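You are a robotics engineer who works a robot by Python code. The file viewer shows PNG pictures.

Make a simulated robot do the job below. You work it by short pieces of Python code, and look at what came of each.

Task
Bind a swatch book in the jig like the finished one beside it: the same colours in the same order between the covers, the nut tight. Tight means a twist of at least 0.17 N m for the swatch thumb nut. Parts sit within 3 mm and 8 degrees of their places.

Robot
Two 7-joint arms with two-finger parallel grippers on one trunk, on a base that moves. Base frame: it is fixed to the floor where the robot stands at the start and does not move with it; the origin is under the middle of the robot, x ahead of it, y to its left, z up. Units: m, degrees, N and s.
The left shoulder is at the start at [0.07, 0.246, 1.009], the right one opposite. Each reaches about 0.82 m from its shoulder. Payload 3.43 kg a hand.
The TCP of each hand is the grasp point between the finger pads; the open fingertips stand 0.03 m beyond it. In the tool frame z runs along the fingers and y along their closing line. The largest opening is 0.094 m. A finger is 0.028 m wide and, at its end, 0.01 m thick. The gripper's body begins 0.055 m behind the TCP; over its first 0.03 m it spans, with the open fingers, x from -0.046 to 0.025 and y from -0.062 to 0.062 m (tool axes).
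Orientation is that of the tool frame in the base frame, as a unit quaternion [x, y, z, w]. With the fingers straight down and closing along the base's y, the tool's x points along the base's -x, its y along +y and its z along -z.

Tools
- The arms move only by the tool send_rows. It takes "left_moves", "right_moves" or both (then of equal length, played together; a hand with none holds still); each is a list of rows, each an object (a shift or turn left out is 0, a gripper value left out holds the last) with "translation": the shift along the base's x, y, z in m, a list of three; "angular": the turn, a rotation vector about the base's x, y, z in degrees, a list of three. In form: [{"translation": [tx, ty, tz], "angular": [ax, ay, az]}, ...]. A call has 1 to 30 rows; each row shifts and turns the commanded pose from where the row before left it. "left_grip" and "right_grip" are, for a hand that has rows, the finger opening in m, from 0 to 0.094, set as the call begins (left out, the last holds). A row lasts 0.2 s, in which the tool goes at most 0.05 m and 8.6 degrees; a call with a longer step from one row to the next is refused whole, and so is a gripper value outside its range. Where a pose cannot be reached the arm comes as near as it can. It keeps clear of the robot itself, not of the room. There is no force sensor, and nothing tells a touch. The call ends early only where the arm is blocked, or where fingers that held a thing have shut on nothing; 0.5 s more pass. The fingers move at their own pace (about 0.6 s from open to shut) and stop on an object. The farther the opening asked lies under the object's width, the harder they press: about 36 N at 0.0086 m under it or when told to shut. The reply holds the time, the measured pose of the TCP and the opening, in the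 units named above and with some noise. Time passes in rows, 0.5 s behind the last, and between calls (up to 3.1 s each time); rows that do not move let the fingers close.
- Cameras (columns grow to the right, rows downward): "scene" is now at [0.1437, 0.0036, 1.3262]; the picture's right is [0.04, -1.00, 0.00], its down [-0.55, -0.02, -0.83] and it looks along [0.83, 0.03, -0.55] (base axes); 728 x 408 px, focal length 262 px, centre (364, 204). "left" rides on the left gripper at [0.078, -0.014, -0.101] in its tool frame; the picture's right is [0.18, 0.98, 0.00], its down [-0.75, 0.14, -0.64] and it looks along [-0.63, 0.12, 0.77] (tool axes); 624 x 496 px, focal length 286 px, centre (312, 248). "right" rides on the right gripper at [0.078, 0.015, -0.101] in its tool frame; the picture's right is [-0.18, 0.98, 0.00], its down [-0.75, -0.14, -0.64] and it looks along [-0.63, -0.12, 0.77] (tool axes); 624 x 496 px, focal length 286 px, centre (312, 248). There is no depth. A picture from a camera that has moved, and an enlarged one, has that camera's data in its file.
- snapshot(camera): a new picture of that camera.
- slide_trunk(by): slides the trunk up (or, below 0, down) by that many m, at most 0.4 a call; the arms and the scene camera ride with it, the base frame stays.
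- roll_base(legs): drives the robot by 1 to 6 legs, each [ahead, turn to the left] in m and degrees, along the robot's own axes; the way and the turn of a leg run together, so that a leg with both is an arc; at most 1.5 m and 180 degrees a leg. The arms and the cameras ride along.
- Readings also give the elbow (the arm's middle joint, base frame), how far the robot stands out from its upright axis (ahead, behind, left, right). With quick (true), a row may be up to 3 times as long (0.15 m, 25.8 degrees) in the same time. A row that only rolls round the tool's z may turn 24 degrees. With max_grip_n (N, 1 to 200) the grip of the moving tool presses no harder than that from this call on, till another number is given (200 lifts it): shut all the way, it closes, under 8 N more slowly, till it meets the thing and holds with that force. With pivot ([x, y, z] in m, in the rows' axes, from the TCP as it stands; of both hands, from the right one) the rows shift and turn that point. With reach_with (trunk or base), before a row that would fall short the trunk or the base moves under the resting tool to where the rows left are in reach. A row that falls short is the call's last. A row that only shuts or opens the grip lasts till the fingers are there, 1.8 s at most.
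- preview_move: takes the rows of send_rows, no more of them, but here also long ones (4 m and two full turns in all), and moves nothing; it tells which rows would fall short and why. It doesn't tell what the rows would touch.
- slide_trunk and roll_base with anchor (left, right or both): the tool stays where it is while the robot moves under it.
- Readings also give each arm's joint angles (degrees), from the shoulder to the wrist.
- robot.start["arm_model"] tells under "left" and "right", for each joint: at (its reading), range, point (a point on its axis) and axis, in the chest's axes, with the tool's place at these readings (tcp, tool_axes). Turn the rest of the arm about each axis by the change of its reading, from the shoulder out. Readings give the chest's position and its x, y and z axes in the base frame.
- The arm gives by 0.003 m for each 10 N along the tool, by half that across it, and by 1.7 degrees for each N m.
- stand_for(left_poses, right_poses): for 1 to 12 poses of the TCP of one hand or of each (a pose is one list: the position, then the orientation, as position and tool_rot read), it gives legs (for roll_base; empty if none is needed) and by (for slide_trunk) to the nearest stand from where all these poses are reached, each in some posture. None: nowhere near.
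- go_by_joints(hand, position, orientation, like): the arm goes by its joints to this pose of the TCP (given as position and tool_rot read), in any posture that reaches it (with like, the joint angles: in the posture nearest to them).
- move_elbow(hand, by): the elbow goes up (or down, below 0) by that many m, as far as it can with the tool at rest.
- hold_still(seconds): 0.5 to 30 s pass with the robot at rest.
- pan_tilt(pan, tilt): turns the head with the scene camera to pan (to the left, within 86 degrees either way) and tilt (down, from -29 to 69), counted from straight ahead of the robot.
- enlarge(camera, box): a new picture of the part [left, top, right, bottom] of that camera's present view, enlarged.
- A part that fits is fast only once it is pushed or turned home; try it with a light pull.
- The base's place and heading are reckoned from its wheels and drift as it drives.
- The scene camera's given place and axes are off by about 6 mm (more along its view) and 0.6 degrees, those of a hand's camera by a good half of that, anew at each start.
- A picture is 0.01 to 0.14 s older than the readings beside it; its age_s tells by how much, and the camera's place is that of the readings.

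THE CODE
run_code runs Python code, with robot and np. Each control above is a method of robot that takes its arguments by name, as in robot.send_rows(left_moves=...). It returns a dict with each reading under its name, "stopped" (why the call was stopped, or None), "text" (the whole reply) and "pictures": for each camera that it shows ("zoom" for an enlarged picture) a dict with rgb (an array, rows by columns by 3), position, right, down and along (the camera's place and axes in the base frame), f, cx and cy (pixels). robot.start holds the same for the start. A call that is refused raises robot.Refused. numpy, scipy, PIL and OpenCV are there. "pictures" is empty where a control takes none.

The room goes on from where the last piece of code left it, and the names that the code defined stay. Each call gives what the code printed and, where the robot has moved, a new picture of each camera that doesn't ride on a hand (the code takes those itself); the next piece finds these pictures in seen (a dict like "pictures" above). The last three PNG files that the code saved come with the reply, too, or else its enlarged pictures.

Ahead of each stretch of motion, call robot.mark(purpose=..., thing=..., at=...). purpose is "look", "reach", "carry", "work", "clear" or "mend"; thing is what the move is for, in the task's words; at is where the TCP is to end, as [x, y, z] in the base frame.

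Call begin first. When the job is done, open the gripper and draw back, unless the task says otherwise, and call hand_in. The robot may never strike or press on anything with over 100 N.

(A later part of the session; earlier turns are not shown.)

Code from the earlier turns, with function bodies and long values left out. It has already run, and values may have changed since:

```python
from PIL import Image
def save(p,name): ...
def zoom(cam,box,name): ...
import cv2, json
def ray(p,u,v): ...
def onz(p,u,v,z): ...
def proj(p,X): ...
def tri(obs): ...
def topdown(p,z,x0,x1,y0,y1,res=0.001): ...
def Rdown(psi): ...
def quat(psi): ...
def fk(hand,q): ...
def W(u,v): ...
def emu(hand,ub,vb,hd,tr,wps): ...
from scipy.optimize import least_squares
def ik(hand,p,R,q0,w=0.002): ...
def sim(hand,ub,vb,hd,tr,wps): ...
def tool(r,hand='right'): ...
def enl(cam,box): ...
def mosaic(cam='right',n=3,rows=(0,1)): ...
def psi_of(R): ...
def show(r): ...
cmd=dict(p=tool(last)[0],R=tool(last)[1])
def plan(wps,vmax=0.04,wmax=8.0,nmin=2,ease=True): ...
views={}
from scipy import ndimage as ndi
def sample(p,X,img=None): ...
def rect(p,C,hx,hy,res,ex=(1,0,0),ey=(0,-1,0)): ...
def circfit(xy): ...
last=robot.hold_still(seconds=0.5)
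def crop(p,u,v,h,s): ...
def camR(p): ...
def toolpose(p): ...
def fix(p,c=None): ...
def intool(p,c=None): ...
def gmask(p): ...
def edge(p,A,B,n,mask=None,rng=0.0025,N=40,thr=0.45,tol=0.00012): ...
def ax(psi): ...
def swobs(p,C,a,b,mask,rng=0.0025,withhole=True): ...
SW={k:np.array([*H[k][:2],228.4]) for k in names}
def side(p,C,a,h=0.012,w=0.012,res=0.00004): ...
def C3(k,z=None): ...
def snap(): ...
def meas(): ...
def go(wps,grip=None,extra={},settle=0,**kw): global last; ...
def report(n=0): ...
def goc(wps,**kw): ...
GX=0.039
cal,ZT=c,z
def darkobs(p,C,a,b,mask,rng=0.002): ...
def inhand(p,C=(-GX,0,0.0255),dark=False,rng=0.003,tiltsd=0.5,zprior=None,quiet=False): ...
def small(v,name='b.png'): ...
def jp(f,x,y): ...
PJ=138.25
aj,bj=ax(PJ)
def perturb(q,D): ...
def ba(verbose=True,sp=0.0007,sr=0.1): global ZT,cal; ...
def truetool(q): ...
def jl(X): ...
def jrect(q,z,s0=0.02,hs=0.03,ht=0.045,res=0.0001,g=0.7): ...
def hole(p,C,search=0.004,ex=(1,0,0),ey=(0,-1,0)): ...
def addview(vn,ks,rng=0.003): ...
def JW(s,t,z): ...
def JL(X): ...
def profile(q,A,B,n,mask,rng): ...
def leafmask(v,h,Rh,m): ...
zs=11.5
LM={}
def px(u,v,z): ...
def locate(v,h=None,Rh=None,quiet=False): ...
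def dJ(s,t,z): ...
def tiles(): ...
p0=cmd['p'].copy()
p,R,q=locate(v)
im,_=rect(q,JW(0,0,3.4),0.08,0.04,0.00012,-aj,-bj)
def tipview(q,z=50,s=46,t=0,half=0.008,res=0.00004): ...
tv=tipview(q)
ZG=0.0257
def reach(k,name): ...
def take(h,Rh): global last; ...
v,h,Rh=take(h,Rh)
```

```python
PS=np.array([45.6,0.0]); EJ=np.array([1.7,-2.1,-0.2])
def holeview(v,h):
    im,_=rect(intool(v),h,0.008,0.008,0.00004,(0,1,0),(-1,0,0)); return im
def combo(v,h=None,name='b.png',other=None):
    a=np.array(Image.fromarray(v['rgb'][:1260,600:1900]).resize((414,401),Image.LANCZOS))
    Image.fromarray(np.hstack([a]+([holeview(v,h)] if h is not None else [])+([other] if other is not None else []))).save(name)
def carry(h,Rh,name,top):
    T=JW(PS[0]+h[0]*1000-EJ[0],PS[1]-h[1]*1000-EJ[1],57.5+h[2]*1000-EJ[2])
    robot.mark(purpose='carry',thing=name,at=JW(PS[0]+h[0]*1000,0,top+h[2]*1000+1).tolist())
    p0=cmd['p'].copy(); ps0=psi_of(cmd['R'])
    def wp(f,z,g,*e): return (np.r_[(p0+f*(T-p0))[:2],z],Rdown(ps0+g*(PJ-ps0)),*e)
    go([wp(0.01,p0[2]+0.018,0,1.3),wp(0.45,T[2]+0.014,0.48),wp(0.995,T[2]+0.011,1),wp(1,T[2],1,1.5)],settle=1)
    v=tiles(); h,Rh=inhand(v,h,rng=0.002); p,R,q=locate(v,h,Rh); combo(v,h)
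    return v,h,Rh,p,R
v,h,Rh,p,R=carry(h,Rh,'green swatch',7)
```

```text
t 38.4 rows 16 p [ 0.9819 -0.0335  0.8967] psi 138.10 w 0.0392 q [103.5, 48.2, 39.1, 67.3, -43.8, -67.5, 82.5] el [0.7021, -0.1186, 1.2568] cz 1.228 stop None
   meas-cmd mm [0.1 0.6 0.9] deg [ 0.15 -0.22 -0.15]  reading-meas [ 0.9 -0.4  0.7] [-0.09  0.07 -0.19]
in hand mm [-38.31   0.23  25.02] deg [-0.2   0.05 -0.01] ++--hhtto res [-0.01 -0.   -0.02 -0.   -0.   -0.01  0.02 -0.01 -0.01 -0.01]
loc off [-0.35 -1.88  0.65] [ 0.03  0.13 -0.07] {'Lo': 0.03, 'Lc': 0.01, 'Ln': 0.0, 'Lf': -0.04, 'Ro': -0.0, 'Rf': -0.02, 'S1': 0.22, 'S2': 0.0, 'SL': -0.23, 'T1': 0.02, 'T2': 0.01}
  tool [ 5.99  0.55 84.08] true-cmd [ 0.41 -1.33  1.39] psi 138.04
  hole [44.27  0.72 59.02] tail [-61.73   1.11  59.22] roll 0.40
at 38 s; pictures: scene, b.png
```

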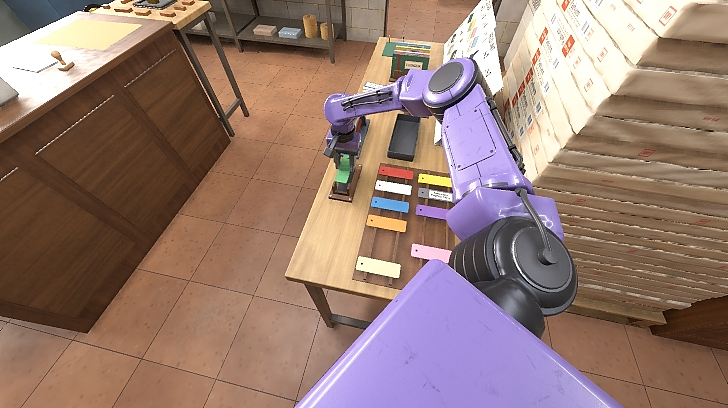

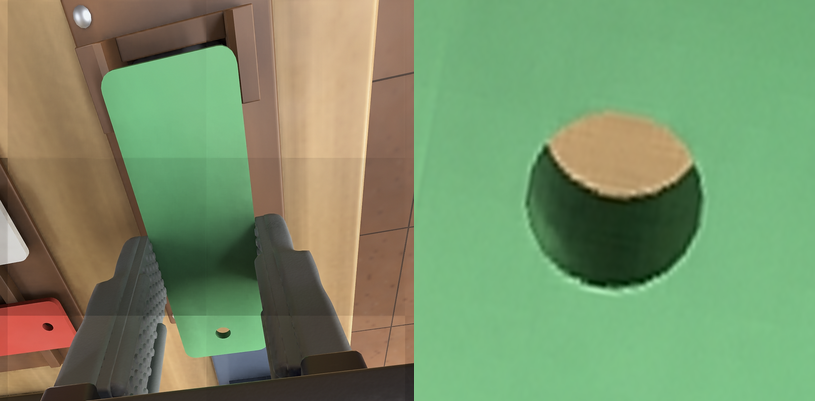

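```python
LM['S1']=(JW(-60.66,-18,zs),JW(-60.66,0,zs),-aj); del LM['SL'],LM['T3']
def holeview2(v,h,Rh,q):
    im=np.ascontiguousarray(holeview(v,h)); qt=intool(v)
    th=np.radians(np.arange(0,360,10)); pts=np.array([JW(PS[0]+1.9*np.cos(a),PS[1]+1.9*np.sin(a),50) for a in th]); uv=proj(q,pts)
    for u in uv:
        X=onz(qt,*u,h[2])-h; cv2.circle(im,(int(200+X[1]/4e-5),int(200-X[0]/4e-5)),1,(255,0,255),-1)
    return im
def look(h):
    v=tiles(); h,Rh=inhand(v,h,rng=0.002,tiltsd=1.5); p,R,q=locate(v,h,Rh); combo(v,None,other=holeview2(v,h,Rh,q)); return v,h,Rh,p,R
def trim(h,Rh,p,R,top,n=2):
    H_=JL(p+R@h); d=dJ(PS[0]-H_[0],PS[1]-H_[1],top-H_[2]); yaw=PJ-psi_of(R@Rh)
    Rn=Rdown(psi_of(cmd['R'])+yaw)
    go([(cmd['p']+d*[1,1,0.45],Rn,1),(cmd['p']+d,Rn,n-1)],settle=1,ease=False)
    return look(h)
v,h,Rh,p,R=trim(h,Rh,p,R,54.6)
```

```text
t 39.3 rows 3 p [ 0.98   -0.037   0.8924] psi 137.99 w 0.0392 q [102.7, 48.1, 39.1, 66.7, -43.7, -66.9, 81.8] el [0.7019, -0.1155, 1.2494] cz 1.228 stop None
   meas-cmd mm [-2.3 -1.5  1.1] deg [ 0.16 -0.06 -0.46]  reading-meas [ 0.8 -0.3 -0.7] [-0.09 -0.09 -0.09]
in hand mm [-38.3    0.23  25.03] deg [-0.21  0.05 -0.01] ++--hhtto res [-0.   -0.   -0.01 -0.   -0.   -0.01  0.02 -0.01 -0.01 -0.01]
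loc off [ 1.29 -1.14 -0.46] [ 0.02 -0.02  0.07] {'Lo': -0.01, 'Lc': -0.01, 'Ln': -0.01, 'Lf': -0.01, 'Ro': 0.01, 'Rc': 0.01, 'Rf': -0.0, 'S1': 0.02, 'S2': -0.0, 'T1': 0.01, 'T2': -0.02}
  tool [ 7.87 -1.32 78.87] true-cmd [ 0.96 -2.47  0.6 ] psi 138.07
  hole [46.14 -1.13 53.8 ] tail [-59.85  -0.8   54.  ] roll 0.40
at 39 s; pictures: scene, b.png
```

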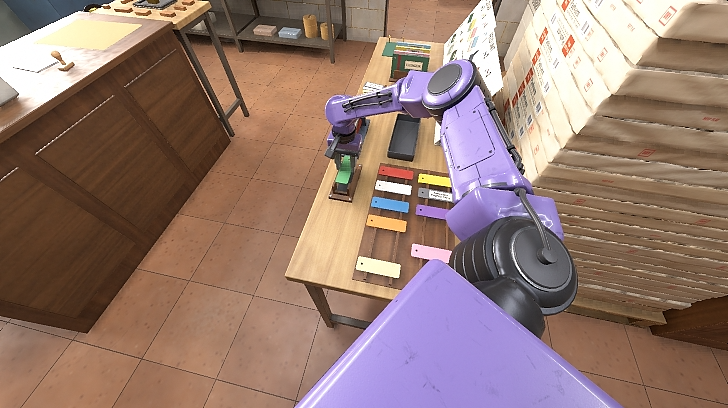

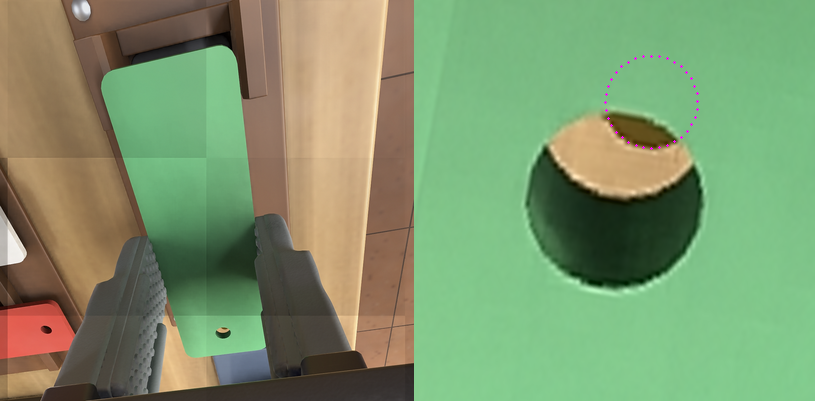

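```python
p0=cmd['p'].copy()
go([(p0+dJ(-0.4,1.0,-1.5),cmd['R'],1),(p0+dJ(-0.5,1.1,-6),cmd['R'],1),(p0+dJ(-0.5,1.1,-35.3),cmd['R'],3)],settle=1,ease=False)
v,h,Rh,p,R=look(h)
```

```text
t 40.9 rows 6 p [ 0.981  -0.0352  0.8547] psi 138.09 w 0.0392 q [96.7, 45.2, 39.5, 62.1, -42.6, -62.6, 78.5] el [0.7102, -0.1068, 1.2327] cz 1.228 stop None
   meas-cmd mm [-1.7 -0.8 -1.3] deg [ 0.16 -0.05 -0.37]  reading-meas [ 1.5 -0.3  0.3] [-0.09 -0.1  -0.03]
in hand mm [-38.3    0.22  24.99] deg [-0.21  0.04 -0.  ] ++--hhtto res [ 0.01 -0.02 -0.02 -0.02 -0.01 -0.03  0.02 -0.   -0.03 -0.01]
loc off [ 0.77 -1.36 -0.13] [ 0.03 -0.07 -0.04] {'Lo': 0.02, 'Lc': -0.02, 'Ln': -0.01, 'Lf': 0.19, 'Ro': 0.01, 'Rc': 0.01, 'Rf': -0.06, 'T1': 0.01, 'T2': -0.02}
  tool [ 7.21  0.06 41.52] true-cmd [ 0.8  -2.2  -1.45] psi 138.05
  hole [45.5   0.24 16.51] tail [-60.5    0.6   16.64] roll 0.43
at 41 s; pictures: scene, b.png
```

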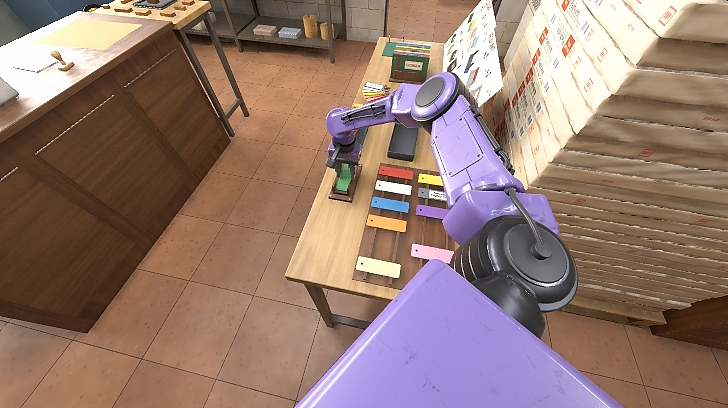

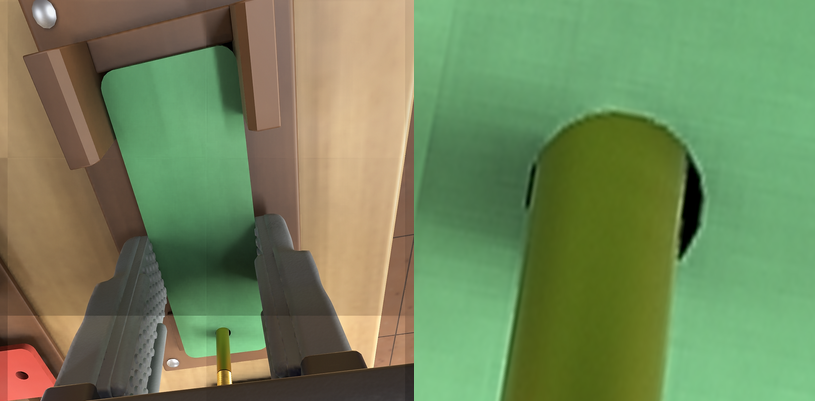

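```python
go([(cmd['p']+dJ(0,-0.1,-9.2),cmd['R'],2)],settle=0,ease=False)
v,h,Rh,p,R=look(h)
```

```text
t 41.8 rows 2 p [ 0.9809 -0.034   0.8499] psi 138.09 w 0.039 q [95.7, 44.6, 39.6, 61.0, -42.0, -62.4, 77.9] el [0.7125, -0.1014, 1.2304] cz 1.2293 stop None
   meas-cmd mm [-1.7  0.4  3.1] deg [ 0.18  0.01 -0.37]  reading-meas [ 0.9 -1.   0.8] [-0.08 -0.05 -0.03]
in hand mm [-38.4    0.24  26.32] deg [ 0.    2.64 -0.05] ++--hhtto res [ 0.05 -0.04 -0.   -0.01 -0.01 -0.01  0.01 -0.01 -0.01 -0.01]
loc off [ 0.59 -2.09  0.38] [ 0.01 -0.08 -0.01] {'Lo': 0.02, 'Lc': -0.02, 'Ln': -0.01, 'Lf': 0.33, 'Ro': 0.0, 'Rc': 0.0, 'Rf': -0.05, 'T1': 0.02, 'T2': -0.04}
  tool [ 6.76  0.22 37.28] true-cmd [ 0.35 -1.94  3.51] psi 138.08
  hole [45.12  0.43 10.91] tail [-60.76   0.63  15.93] roll 0.19
at 42 s; pictures: scene, b.png
```

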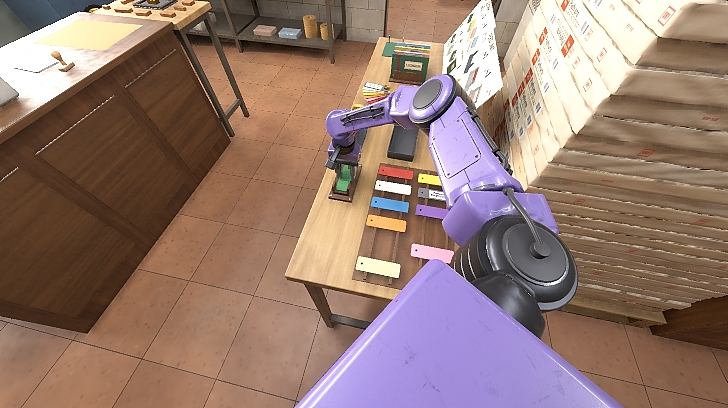

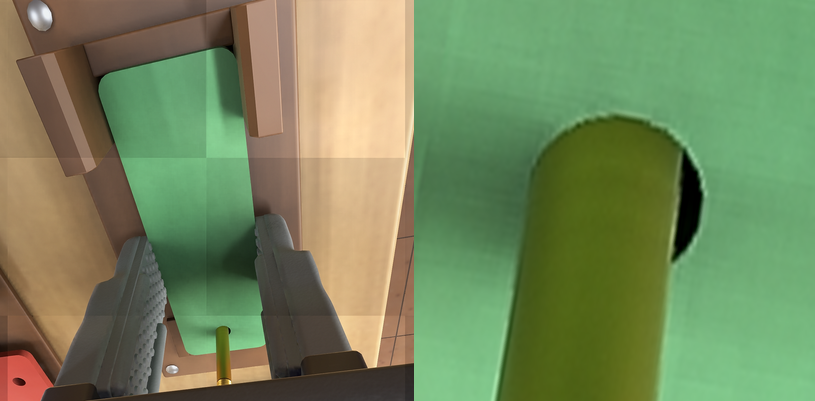

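```python
p0=cmd['p'].copy()
robot.mark(purpose='mend',thing='green swatch',at=JW(7.8,0,33.5).tolist())
go([(p0+dJ(1.1,-0.2,3.0),cmd['R'],2),(p0+dJ(1.1,-0.2,0.3),cmd['R'],2)],settle=0,ease=False)
v,h,Rh,p,R=look(h)
```

```text
t 43.0 rows 4 p [ 0.9822 -0.0361  0.8481] psi 138.15 w 0.039 q [95.4, 44.5, 39.6, 60.6, -42.0, -62.1, 77.6] el [0.7116, -0.1022, 1.2274] cz 1.2278 stop None
   meas-cmd mm [-1.1 -0.8  0.9] deg [ 0.22 -0.1  -0.31]  reading-meas [0.3 1.  0.6] [-0.15 -0.05 -0.09]
in hand mm [-38.41   0.15  26.52] deg [0.08 3.04 0.01] ++--hhtto res [ 0.07 -0.02 -0.13 -0.    0.01 -0.01 -0.    0.01 -0.01 -0.05]
loc off [ 0.39 -0.9   0.01] [0.05 0.01 0.  ] {'Lo': 0.02, 'Lc': -0.02, 'Ln': -0.18, 'Lf': 0.16, 'Ro': -0.0, 'Rc': -0.0, 'Rf': -0.26, 'S1': 0.04, 'S2': 0.02, 'T1': 0.04, 'T2': -0.03}
  tool [ 8.06  0.26 34.95] true-cmd [ 0.56 -1.7   0.88] psi 138.15
  hole [46.42  0.45  8.36] tail [-59.42   0.63  14.18] roll 0.17
at 43 s; pictures: scene, b.png
```

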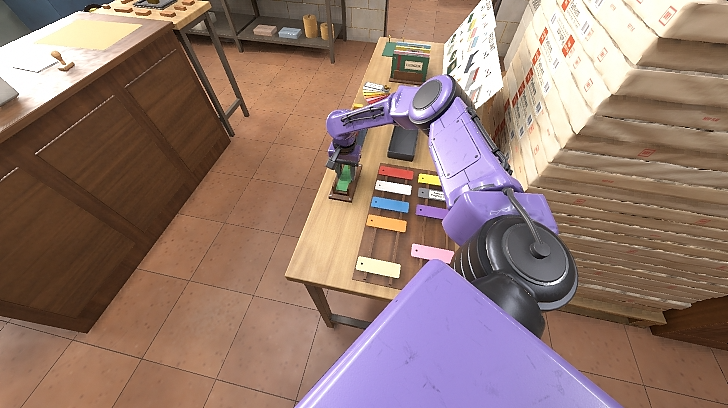

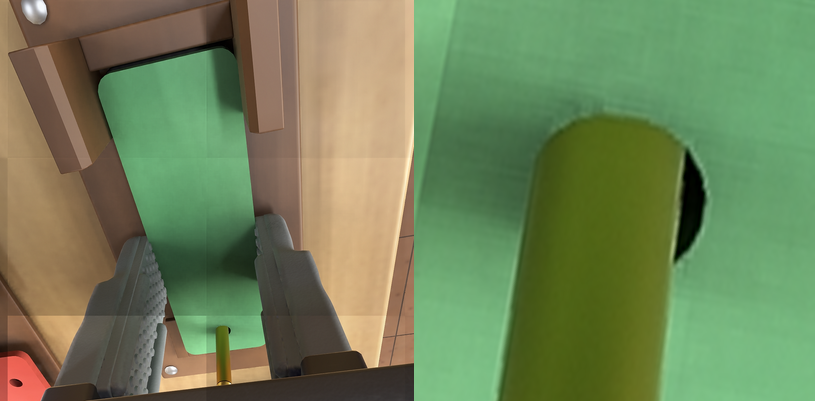

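```python
def findtip(q):
    C=JW(PS[0],PS[1],50)
    for w in (0.0016,0.0005):
        th=np.radians(np.arange(35,146,3)); rs=np.arange(0.0019+w,max(0.0003,0.0019-w),-0.00001)
        dirs=np.cos(th)[:,None]*bj-np.sin(th)[:,None]*aj
        g=sample(q,C+dirs[:,None,:]*rs[None,:,None]); gr=np.linalg.norm(ndi.gaussian_filter1d(g,6,axis=1,order=1),axis=2)
        e=rs[gr.argmax(1)]; xy=np.c_[e*np.cos(th),e*np.sin(th)]
        s=least_squares(lambda c:(np.linalg.norm(xy-c,axis=1)-0.0019)*1000,[0,0],loss='cauchy',f_scale=0.08,x_scale=0.001); C=C+s.x[0]*bj-s.x[1]*aj
    return JL(C)[:2]
def leafpose(v,q,top,dark=False):
    m=gmask(v); C=JW(PS[0],PS[1],top); out={}
    for k,(A,B,n) in {'+':(C-0.005*aj+0.02*bj,C+0.08*aj+0.02*bj,bj),'-':(C-0.005*aj-0.02*bj,C+0.08*aj-0.02*bj,-bj),'h':(C-0.014*aj+0.004*bj,C-0.014*aj+0.013*bj,-aj),'t':(C+0.106*aj-0.012*bj,C+0.106*aj+0.012*bj,aj)}.items():
        e=edge(q,A,B,n,m,0.002,thr=0.9 if dark else 0.45)
        if e is not None: out[k]=np.round([JL(x)[1 if k in '+-' else 0] for x in e],2)
    print('  edges',out)
    if 'h' in out and 't' in out:
        Ln=out['h'].mean()-out['t'].mean(); Hc=JL(q['position'])[2]; print('  top z from length %.2f (want %.1f)'%(Hc-(Hc-top)*120.1/Ln,top))
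def release(name,top,dark=False):
    global PS
    p0=cmd['p'].copy(); up=np.r_[p0[:2],0.8985]
    robot.mark(purpose='clear',thing=name,at=up.tolist())
    go([(p0+dJ(0,0,0.7),cmd['R'],1),(up,cmd['R'],2)],grip=0.056,ease=False)
    v=tiles(); p,R,q=locate(v); t=findtip(q); print('  tip',t)
    if np.abs(t-[46,0]).max()<1.2: PS=t
    leafpose(v,q,top,dark); views['rel_'+name]=v
    z=enl('scene',[321,160,373,205])['rgb']; z=np.array(Image.fromarray(z[:,150:580].astype(np.uint8)).resize((422,401)))
    combo(v,None,other=np.hstack([tipview(q,s=PS[0],t=PS[1]),z])); return v,q
v,q=release('green swatch',7)
```

```text
t 44.5 rows 3 p [ 0.9823 -0.0368  0.8986] psi 138.18 w 0.0562 q [103.6, 48.2, 39.0, 66.8, -43.3, -67.8, 81.9] el [0.7023, -0.1188, 1.2568] cz 1.2276 stop None
   meas-cmd mm [-1.  -1.5  0.1] deg [ 0.16 -0.08 -0.28]  reading-meas [ 1.1 -0.5  1. ] [-0.1  -0.07 -0.12]
loc off [ 0.35 -1.34 -0.13] [ 0.02 -0.01  0.01] {'Lo': 0.11, 'Lc': -0.07, 'Ln': -0.05, 'Lf': 0.04, 'Ro': 0.0, 'Rc': -0.0, 'Rf': 0.0, 'S1': 0.03, 'S2': -0.02, 'T1': 0.01, 'T2': -0.01}
  tool [ 8.92 -0.54 85.4 ] true-cmd [ 1.41 -2.49  0.  ] psi 138.19
  tip [45.9933  0.1381]
  edges {'+': array([20.67, 20.52]), '-': array([-19.46, -19.6 ]), 'h': array([60.14, 60.14]), 't': array([-59.94, -59.97])}
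  top z from length 6.99 (want 7.0)
at 44 s; pictures: scene, b.png
```

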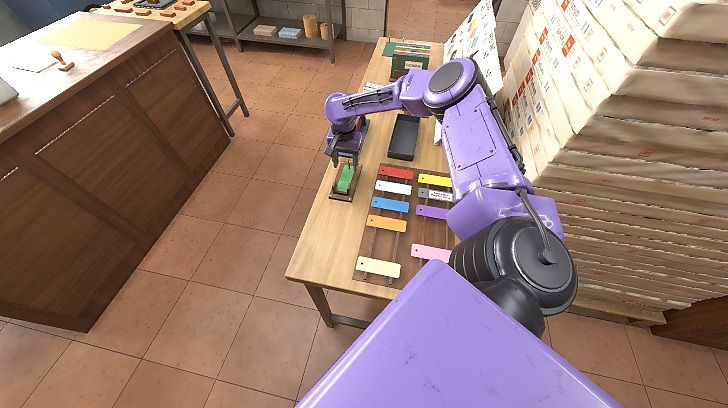

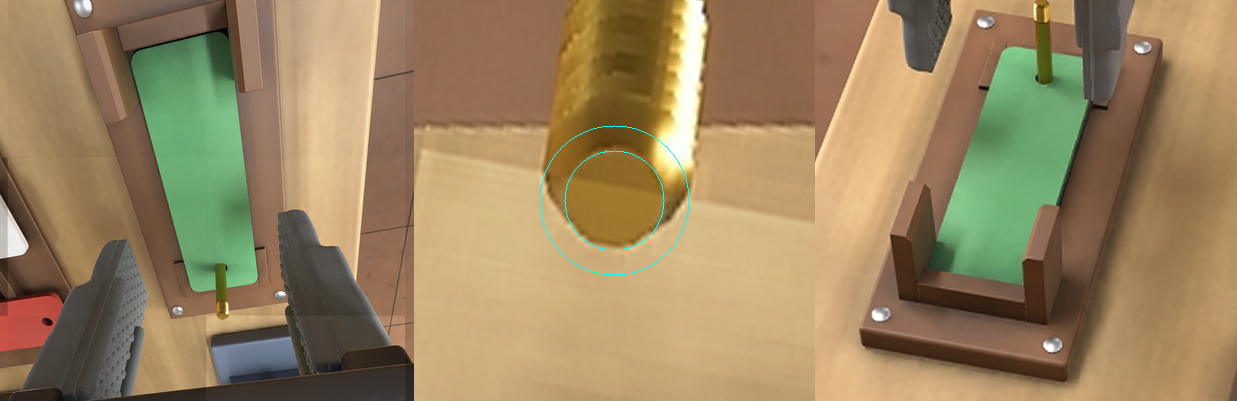

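```python
EJ=np.array([1.0,-2.2,0.6]); ZG=0.026
v,h,Rh=reach('blue','blue swatch')
v,h,Rh=take(h,Rh)
v,h,Rh,p,R=carry(h,Rh,'blue swatch',11)
```

```text
t 47.5 rows 13 p [ 0.8172 -0.1007  0.8554] psi 228.25 w 0.0562 q [116.0, 85.6, 32.2, 105.1, -78.2, -68.9, 6.5] el [0.5667, -0.2423, 1.2209] cz 1.2275 stop None
   meas-cmd mm [ 1.1 -0.2  0.3] deg [ 0.07 -0.07 -0.09]  reading-meas [0.3 0.  0.4] [ 0.08  0.01 -0.09]
in hand mm [-38.48   0.54  38.61] deg [-0.   0.1 -0.1] ++--hhtto res [-0.   -0.    0.02  0.   -0.02 -0.01  0.01 -0.01 -0.01  0.01]
t 48.5 rows 3 p [ 0.8164 -0.1023  0.8428] psi 228.20 w 0.0562 q [114.1, 83.7, 31.2, 103.9, -78.9, -65.1, 5.7] el [0.5737, -0.2379, 1.2257] cz 1.2275 stop None
   meas-cmd mm [ 1.  -1.7  0.3] deg [ 0.09 -0.07 -0.24]  reading-meas [-0.4  0.4  0.1] [ 0.06  0.02 -0.04]
in hand mm [-40.31   0.15  25.34] deg [ 0.02  0.03 -0.09] ++--tto res [-0.01  0.    0.01  0.    0.01 -0.01  0.    0.01]
t 49.2 rows 0 p [ 0.8167 -0.1024  0.8424] psi 228.20 w 0.0389 q [114.1, 83.6, 31.1, 103.8, -78.8, -64.9, 5.6] el [0.5737, -0.2379, 1.2257] cz 1.2275 stop None
   meas-cmd mm [ 1.3 -1.8 -0.1] deg [ 0.12 -0.06 -0.24]  reading-meas [-0.5  0.3  0.1] [ 0.04 -0.   -0.04]
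in hand mm [-40.31   0.19  24.66] deg [0.12 0.   0.1 ] ++--tto res [-0.01  0.    0.02  0.    0.01 -0.01  0.    0.01]
t 52.6 rows 16 p [ 0.9792 -0.0328  0.8959] psi 137.89 w 0.039 q [103.0, 48.3, 39.8, 67.3, -44.3, -67.8, 83.1] el [0.7035, -0.1206, 1.2517] cz 1.2279 stop None
   meas-cmd mm [-2.1  0.5  1.3] deg [ 0.08  0.04 -0.36]  reading-meas [1.9 0.5 0.7] [-0.04  0.07  0.02]
in hand mm [-40.28   0.18  24.65] deg [-0.01 -0.01  0.08] ++--tto res [-0.   -0.    0.    0.    0.02 -0.02 -0.    0.  ]
loc off [ 1.62 -1.54  0.31] [0.03 0.02 0.1 ] {'Lo': -0.01, 'Lc': -0.0, 'Ln': -0.02, 'Lf': -0.02, 'Ro': 0.01, 'Rf': -0.01, 'S1': 0.04, 'S2': 0.02, 'T1': 0.02, 'T2': -0.02}
  tool [ 4.95  1.19 83.09] true-cmd [ 0.26 -0.95  1.53] psi 137.99
  hole [45.17  1.21 58.35] tail [-60.83   1.83  58.57] roll 0.05
at 53 s; pictures: scene, b.png
```

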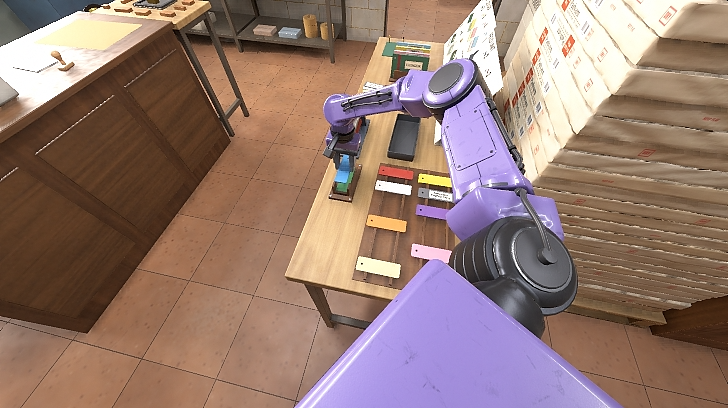

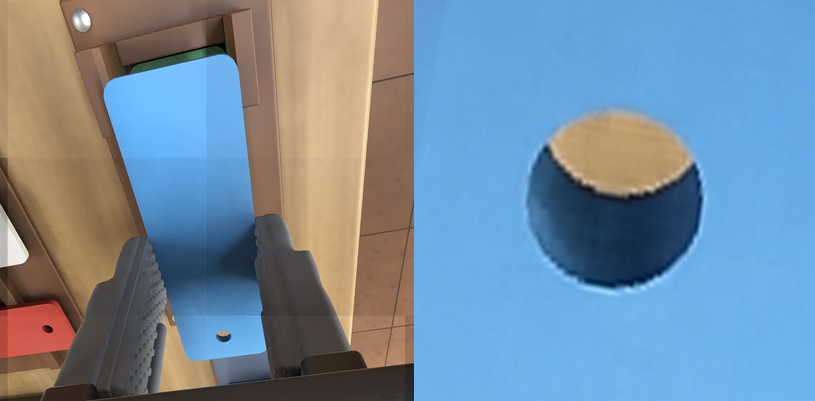

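```python
def trim(h,Rh,p,R,top,wcur=0.25,n=2):
    H_=JL(p+R@h); e=JL(p)-JL(cmd['p']); H_=H_+(1-wcur)*(EJ-e)
    yaw=PJ-psi_of(R@Rh)
    d=dJ(PS[0]-H_[0],PS[1]-H_[1]-40*np.radians(yaw)*0.5,top-H_[2]); Rn=Rdown(psi_of(cmd['R'])+yaw)
    go([(cmd['p']+d*[1,1,0.45],Rn,1),(cmd['p']+d,Rn,n-1)],settle=0,ease=False)
    return look(h)
v,h,Rh,p,R=trim(h,Rh,p,R,54.2)
```

```text
t 53.4 rows 2 p [ 0.98   -0.0325  0.8923] psi 138.47 w 0.039 q [102.2, 47.9, 40.0, 66.5, -44.2, -67.4, 82.1] el [0.7026, -0.1176, 1.2483] cz 1.2279 stop None
   meas-cmd mm [-1.3  1.2  1.1] deg [ 0.1   0.04 -0.11]  reading-meas [ 2.6 -1.6  0.6] [-0.1  -0.04 -0.06]
in hand mm [-40.28   0.18  24.67] deg [ 0.11 -0.01  0.08] ++--tto res [ 0.   -0.01  0.01  0.    0.02 -0.02  0.    0.  ]
loc off [ 1.46 -2.18 -0.88] [0.   0.06 0.02] {'Lo': 0.0, 'Lc': -0.02, 'Ln': -0.01, 'Lf': -0.03, 'Ro': 0.0, 'Rf': -0.02, 'S1': 0.04, 'S2': 0.02, 'T1': 0.02, 'T2': -0.01}
  tool [ 5.64  1.19 78.28] true-cmd [ 0.69 -0.7   0.18] psi 138.49
  hole [45.86  1.54 53.51] tail [-60.14   1.25  53.75] roll -0.11
at 53 s; pictures: scene, b.png
```

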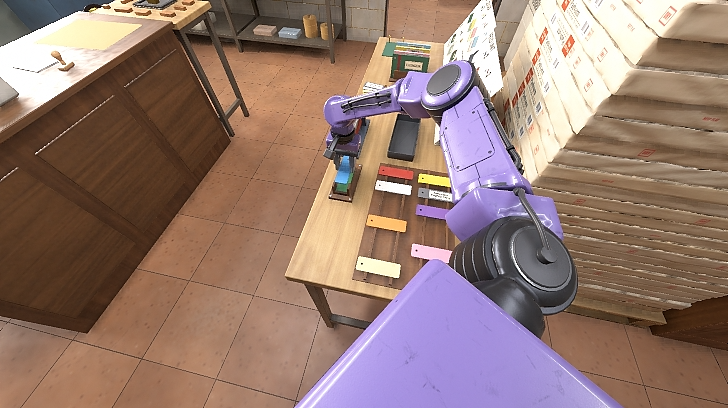

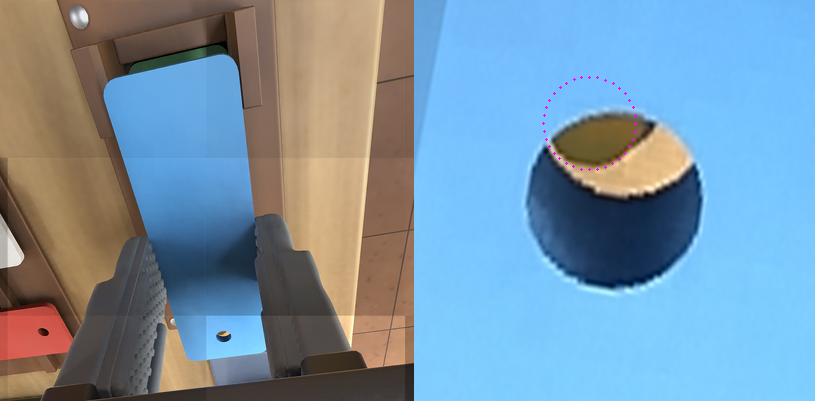

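```python
EJ=np.array([0.7,-1.6,0.4])
def slide(h,Rh,p,R,top,sbias=0.0,wcur=0.5):
    H_=JL(p+R@h); z0=H_[2]; e=JL(p)-JL(cmd['p']); H_=H_+(1-wcur)*(EJ-e); p0=cmd['p'].copy()
    ds,dt,dz=PS[0]+sbias-H_[0],PS[1]-H_[1],top-H_[2]; print('slide',round(ds,2),round(dt,2),round(dz,2))
    w=[(p0+dJ(ds,dt,min(-1,53-z0)),cmd['R'],1)]
    if top<44: w.append((p0+dJ(ds,dt,48.5-z0),cmd['R'],1))
    if top<30: w.append((p0+dJ(ds,dt,dz+3),cmd['R'],np.ceil((45.5-top)/11)))
    w.append((p0+dJ(ds,dt,dz),cmd['R'],1 if top<30 else 2))
    go(w,settle=0,ease=False); return look(h)
v,h,Rh,p,R=slide(h,Rh,p,R,18.0,sbias=0.4)
```

```text
slide 0.53 -0.96 -35.62
t 55.1 rows 6 p [ 0.9798 -0.0356  0.8558] psi 138.43 w 0.039 q [96.8, 45.8, 40.0, 62.8, -43.5, -63.1, 79.0] el [0.7107, -0.1081, 1.2322] cz 1.2279 stop None
   meas-cmd mm [-1.3 -0.8  0.2] deg [ 0.12  0.07 -0.16]  reading-meas [-0.3  1.1  1.6] [ 0.03 -0.01 -0.01]
in hand mm [-40.28   0.2   24.66] deg [ 0.4  -0.09  0.08] ++--tto res [-0.02  0.01  0.01  0.    0.02 -0.02 -0.    0.01]
loc off [ 0.23 -0.53  0.15] [0.05 0.01 0.01] {'Lo': 0.02, 'Lc': -0.02, 'Ln': -0.21, 'Lf': 0.21, 'Ro': -0.0, 'Rc': -0.0, 'Rf': -0.25, 'S1': 0.05, 'S2': 0.02, 'T1': 0.04, 'T2': -0.04}
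  tool [ 5.54 -0.72 42.75] true-cmd [ 0.06 -1.65  0.27] psi 138.44
  hole [45.75 -0.35 17.98] tail [-60.25  -0.56  18.13] roll -0.33
at 55 s; pictures: scene, b.png
```

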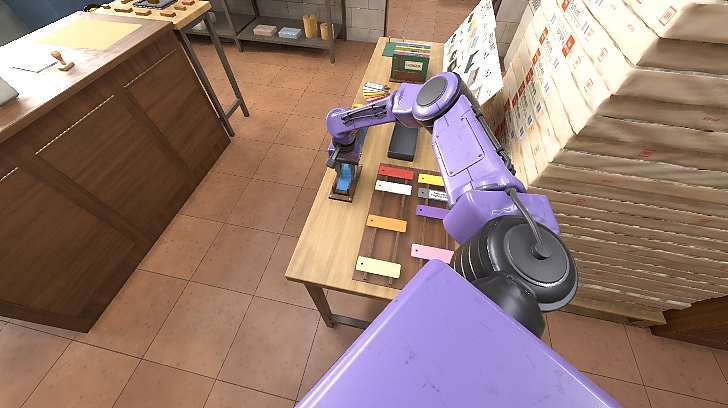

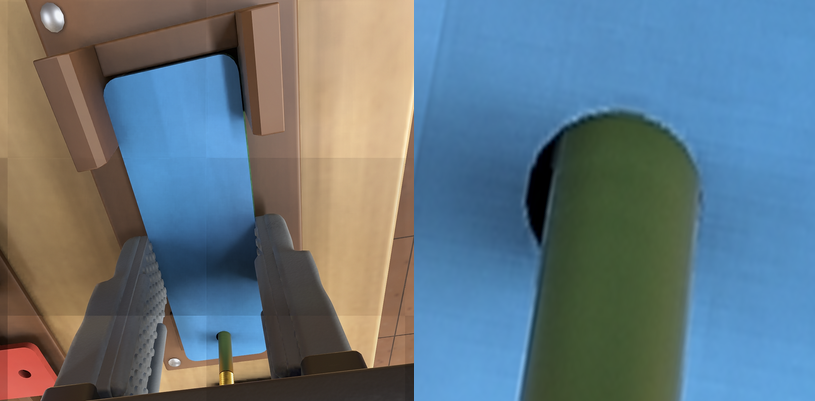

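```python
p0=cmd['p'].copy()
go([(p0+dJ(0.6,0.2,-1.5),cmd['R'],1),(p0+dJ(0.6,0.2,-5.6),cmd['R'],1)],ease=False)
v,h,Rh,p,R=look(h)
def okay(h,Rh,p,R,top):
    H_=JL(p+R@h); T_=JL(p+R@(h+Rh@[0.106,0,0])); return abs(H_[2]-T_[2])<2 and H_[2]<top+3 and np.abs(H_[:2]-[46,0]).max()<1.4
assert okay(h,Rh,p,R,11)
v,q=release('blue swatch',11)
```

```text
t 56.0 rows 2 p [ 0.9814 -0.0336  0.8495] psi 138.44 w 0.039 q [95.5, 45.0, 40.3, 61.2, -42.9, -62.6, 78.1] el [0.7126, -0.1033, 1.2249] cz 1.2279 stop None
   meas-cmd mm [-0.3  1.4 -0.4] deg [ 0.04 -0.03 -0.15]  reading-meas [ 2.  -1.7  1.1] [-0.04  0.03 -0.02]
in hand mm [-40.25   0.06  24.67] deg [-1.01  0.17  0.14] ++--tto res [ 0.03 -0.01 -0.01 -0.   -0.02  0.02 -0.   -0.01]
loc off [ 0.26 -2.64  0.36] [ 0.03 -0.01  0.  ] {'Lo': 0.03, 'Lc': -0.01, 'Ln': -0.21, 'Lf': 0.15, 'Ro': -0.0, 'Rc': -0.0, 'Rf': -0.02, 'S1': 0.01, 'S2': 0.01, 'T1': -0.0, 'T2': -0.01}
  tool [ 6.89  0.24 36.76] true-cmd [ 0.8  -0.9  -0.12] psi 138.44
  hole [47.12  0.47 12.08] tail [-58.88   0.37  12.43] roll 1.09
t 57.5 rows 3 p [ 0.9817 -0.034   0.8978] psi 138.46 w 0.0561 q [103.0, 48.7, 40.5, 67.2, -44.6, -68.4, 82.8] el [0.6974, -0.1215, 1.2518] cz 1.228 stop None
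   meas-cmd mm [ 0.   1.  -0.7] deg [ 0.04 -0.02 -0.13]  reading-meas [0.1 0.1 0.6] [-0.04  0.02 -0.04]
loc off [-0.48 -1.8   0.37] [ 0.04 -0.02 -0.01] {'Lo': -0.01, 'Lc': 0.01, 'Ln': -0.03, 'Lf': 0.04, 'Ro': 0.0, 'Rc': 0.01, 'Rf': -0.01, 'S1': 0.01, 'S2': -0.0, 'T1': -0.01, 'T2': -0.0}
  tool [ 6.26  0.28 85.07] true-cmd [ 0.18 -0.86 -0.33] psi 138.44
  tip [46.4804  0.1467]
  edges {'+': array([20.67, 20.59]), '-': array([-19.39, -19.51]), 'h': array([60.95, 60.93]), 't': array([-59.01, -59.02])}
  top z from length 10.79 (want 11.0)
at 57 s; pictures: scene, b.png
```

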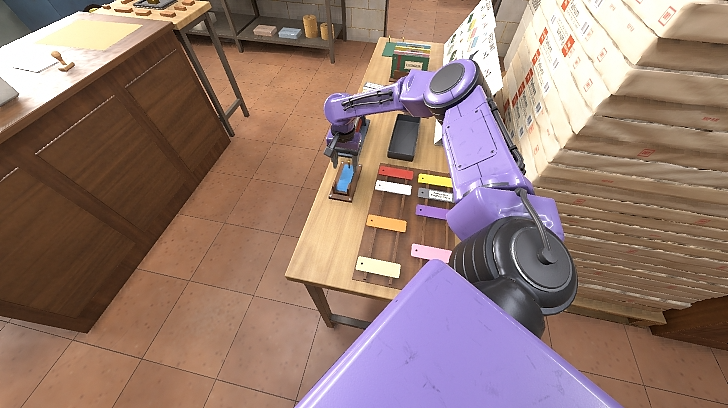

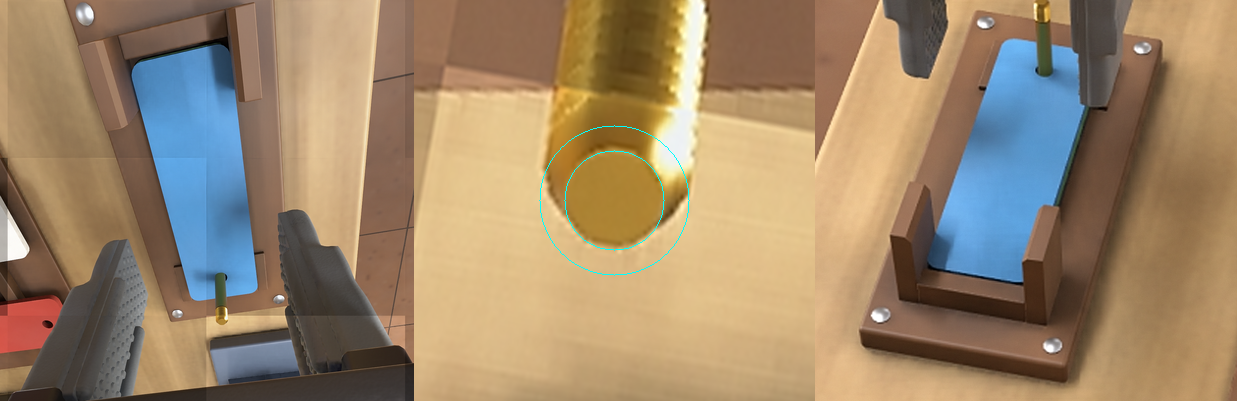

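```python
EJ=np.array([0.5,-1.35,0.4]); ZG=0.0264
def carry(h,Rh,name,top):
    T=JW(PS[0]+h[0]*1000-EJ[0],PS[1]-h[1]*1000-EJ[1],56.0+h[2]*1000-EJ[2])
    robot.mark(purpose='carry',thing=name,at=JW(PS[0]+h[0]*1000,0,top+h[2]*1000+1).tolist())
    p0=cmd['p'].copy(); ps0=psi_of(cmd['R'])
    def wp(f,z,g,*e): return (np.r_[(p0+f*(T-p0))[:2],z],Rdown(ps0+g*(PJ+0.25-ps0)),*e)
    go([wp(0.01,p0[2]+0.018,0,1.3),wp(0.45,T[2]+0.015,0.48),wp(0.995,T[2]+0.012,1),wp(1,T[2],1,1.5)],settle=0)
    return look(h)
def take(h,Rh,dark=False,zg=None):
    global last
    zg=zg or ZG
    for it in range(3):
        d=cmd['R']@(h-[-GX+0.0007,0,zg]); yaw=np.degrees(np.arctan2(Rh[1,0],Rh[0,0]))
        if it: d=cmd['R']@((h-[-GX,0,zg])*[0,0.7,0.8])
        go([(cmd['p']+d,Rdown(psi_of(cmd['R'])-yaw))],nmin=2 if it==0 else 1,settle=1)
        v=tiles(); h,Rh=inhand(v,(-GX,0,zg),tiltsd=0.2,dark=dark)
        if zg-0.0018<h[2]<zg+0.0009 and abs(h[1])<0.002: break
    else: raise Exception('not there')
    last=robot.send_rows(right_moves=[{'translation':[0,0,0]}],right_grip=0.0,max_grip_n=25); report()
    v=tiles(); h,Rh=inhand(v,(h[0],0,h[2]-0.0005),tiltsd=0.5,dark=dark)
    assert 0.037<last['right_gripper_width']<0.0402
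    return v,h,Rh
v,h,Rh=reach('purple','purple swatch')
v,h,Rh=take(h,Rh)
v,h,Rh,p,R=carry(h,Rh,'purple swatch',15)
v,h,Rh,p,R=trim(h,Rh,p,R,53.3,wcur=0.5)
```

```text
t 60.6 rows 13 p [ 0.7213 -0.2098  0.8555] psi 228.42 w 0.0561 q [118.6, 124.5, 43.3, 111.9, -87.0, -90.5, -9.3] el [0.3982, -0.2504, 1.1392] cz 1.228 stop None
   meas-cmd mm [ 1.6 -0.8 -0.1] deg [-0.11 -0.08  0.07]  reading-meas [-0.2  1.   1.4] [ 0.    0.03 -0.01]
in hand mm [-38.14   1.25  38.37] deg [-0.01 -0.08 -0.03] ++--hhtto res [-0.01  0.    0.    0.01  0.02  0.03  0.01 -0.02  0.03  0.01]
t 61.5 rows 3 p [ 0.7194 -0.2078  0.8438] psi 228.29 w 0.0561 q [119.0, 124.2, 41.0, 111.2, -88.6, -88.2, -9.7] el [0.4034, -0.2488, 1.1389] cz 1.228 stop None
   meas-cmd mm [0.7 0.4 0.2] deg [-0.06  0.02 -0.09]  reading-meas [-0.4  0.7  0.8] [-0.05 -0.07  0.12]
in hand mm [-38.09  -1.2   27.09] deg [-0.03 -0.04 -0.  ] ++--hhtto res [-0.01  0.   -0.01  0.    0.    0.01  0.01 -0.01  0.01  0.  ]
t 62.3 rows 0 p [ 0.7195 -0.208   0.8434] psi 228.29 w 0.0391 q [119.0, 124.1, 40.9, 111.1, -88.6, -88.1, -9.8] el [0.403, -0.2525, 1.1365] cz 1.228 stop None
   meas-cmd mm [ 0.8  0.2 -0.2] deg [-0.04  0.03 -0.09]  reading-meas [-0.4  0.8  0.9] [-0.06 -0.08  0.12]
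in hand mm [-37.99   0.26  26.2 ] deg [ 0.14 -0.02 -0.05] ++--hhtto res [ 0.    0.    0.01  0.    0.    0.    0.   -0.01  0.01  0.01]
t 65.8 rows 15 p [ 0.9831 -0.0348  0.8952] psi 138.59 w 0.0391 q [102.8, 47.6, 39.3, 66.0, -43.0, -67.9, 81.4] el [0.7073, -0.1182, 1.251] cz 1.2282 stop None
   meas-cmd mm [-0.1  1.3  0.3] deg [0.07 0.2  0.09]  reading-meas [ 0.3 -0.8  1.4] [-0.03 -0.09 -0.06]
in hand mm [-37.98   0.29  26.25] deg [ 0.1  -0.02 -0.07] ++--hhtto res [ 0.    0.01 -0.03  0.01  0.02  0.01  0.01 -0.02  0.02 -0.01]
loc off [ 0.58 -1.48  0.36] [ 0.    0.03 -0.04] {'Lo': 0.01, 'Lc': -0.01, 'Ln': 0.0, 'Lf': 0.0, 'Ro': 0.0, 'Rf': -0.03, 'S1': 0.02, 'S2': -0.0, 'T1': 0.01, 'T2': -0.01}
  tool [ 8.38  1.37 82.45] true-cmd [0.4  0.14 0.65] psi 138.55
  hole [46.26  1.81 56.05] tail [-59.74   1.12  56.42] roll -0.19
t 66.5 rows 2 p [ 0.981  -0.0355  0.8918] psi 138.04 w 0.0391 q [102.5, 47.6, 39.1, 65.9, -43.0, -67.4, 81.5] el [0.7037, -0.1171, 1.2512] cz 1.2282 stop None
   meas-cmd mm [-1.7  1.3 -0.4] deg [ 0.08  0.28 -0.08]  reading-meas [ 1.5 -1.6  0.5] [-0.04 -0.18 -0.09]
in hand mm [-37.98   0.29  26.23] deg [ 0.12  0.02 -0.06] ++--hhtto res [-0.01  0.01 -0.04  0.    0.01 -0.01  0.02 -0.01 -0.   -0.02]
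loc off [ 1.46 -2.76  0.4 ] [ 0.   -0.05  0.04] {'Lo': -0.0, 'Lc': -0.0, 'Ln': 0.0, 'Lf': -0.0, 'Ro': 0.01, 'Rc': 0.01, 'Rf': -0.0, 'S1': 0.02, 'S2': -0.02, 'T1': 0.01, 'T2': -0.02}
  tool [ 8.98 -0.7  79.17] true-cmd [ 0.82 -1.14 -0.  ] psi 138.08
  hole [46.85 -0.56 52.8 ] tail [-59.15  -0.37  53.25] roll -0.20
at 67 s; pictures: scene, b.png
```

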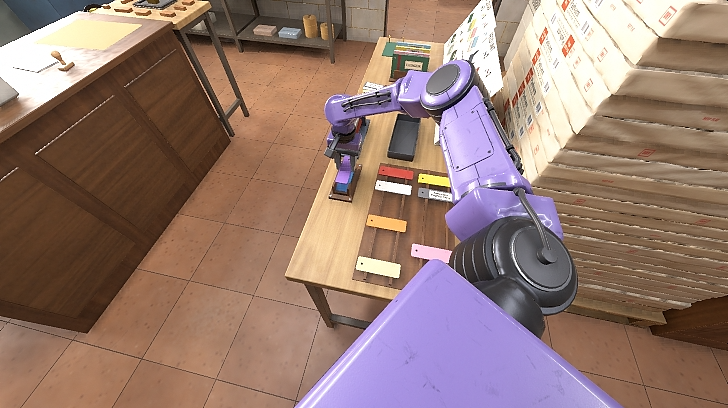

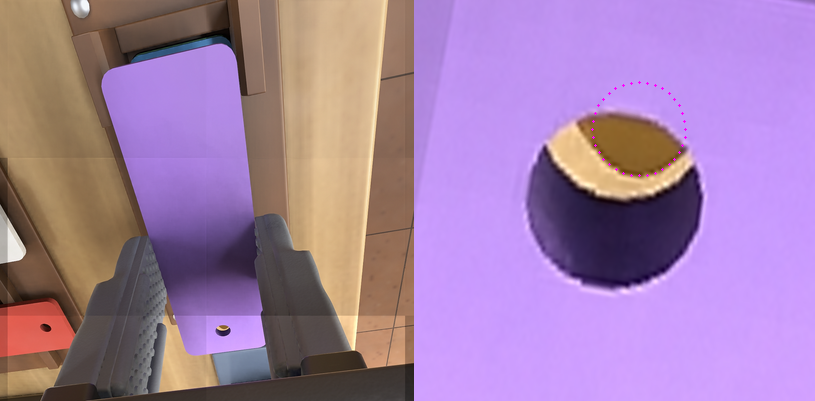

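```python
EJ=np.array([0.5,-0.8,0.2])
v,h,Rh,p,R=slide(h,Rh,p,R,15.9)
assert okay(h,Rh,p,R,15)
v,q=release('purple swatch',15)
```

```text
slide -0.21 0.54 -37.0
t 68.1 rows 6 p [ 0.9818 -0.0378  0.8551] psi 138.03 w 0.0391 q [96.5, 45.0, 39.3, 61.3, -42.0, -63.0, 78.2] el [0.7111, -0.1056, 1.2305] cz 1.2282 stop None
   meas-cmd mm [-1.2 -1.5 -0.1] deg [ 0.    0.13 -0.1 ]  reading-meas [ 0.9 -0.3  0.1] [ 0.1  -0.18 -0.08]
in hand mm [-37.97   0.28  26.2 ] deg [ 0.11  0.07 -0.03] ++--hhtto res [-0.03 -0.01  0.02 -0.02 -0.03 -0.03  0.02 -0.01 -0.04  0.02]
loc off [ 0.72 -0.77 -0.08] [ 0.06 -0.   -0.  ] {'Lo': 0.02, 'Lc': -0.02, 'Ln': -0.05, 'Lf': 0.33, 'Ro': 0.0, 'Rc': 0.0, 'Rf': -0.15, 'S1': -0.01, 'S2': 0.19, 'T1': 0.01, 'T2': -0.02}
  tool [ 9.02 -0.94 41.9 ] true-cmd [ 1.07 -1.92 -0.28] psi 138.02
  hole [46.93 -0.83 15.61] tail [-59.07  -0.46  15.99] roll -0.16
t 69.5 rows 3 p [ 0.9811 -0.0352  0.8955] psi 138.10 w 0.0561 q [103.2, 47.8, 39.0, 66.4, -43.2, -67.6, 82.0] el [0.7038, -0.1191, 1.2526] cz 1.228 stop None
   meas-cmd mm [-1.9  1.1 -3. ] deg [ 0.   -0.11 -0.02]  reading-meas [ 0.8 -1.7  0.6] [-0.04 -0.   -0.19]
loc off [ 1.75 -1.96 -0.83] [-0.01 -0.03 -0.07] {'Lo': -0.0, 'Lc': -0.0, 'Ln': 0.01, 'Lf': 0.09, 'Ro': 0.0, 'Rc': 0.0, 'Rf': -0.26, 'S1': -0.1, 'S2': 0.06, 'T1': 0.02, 'T2': -0.02}
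  tool [ 8.45  0.16 81.64] true-cmd [ 0.5  -0.82 -3.76] psi 138.03
  tip [46.6467 -0.3815]
  edges {'+': array([19.12, 19.48]), '-': array([-21. , -20.6]), 'h': array([61.04, 61.1 ]), 't': array([-59.14, -59.02])}
  top z from length 15.07 (want 15.0)
at 70 s; pictures: scene, b.png
```

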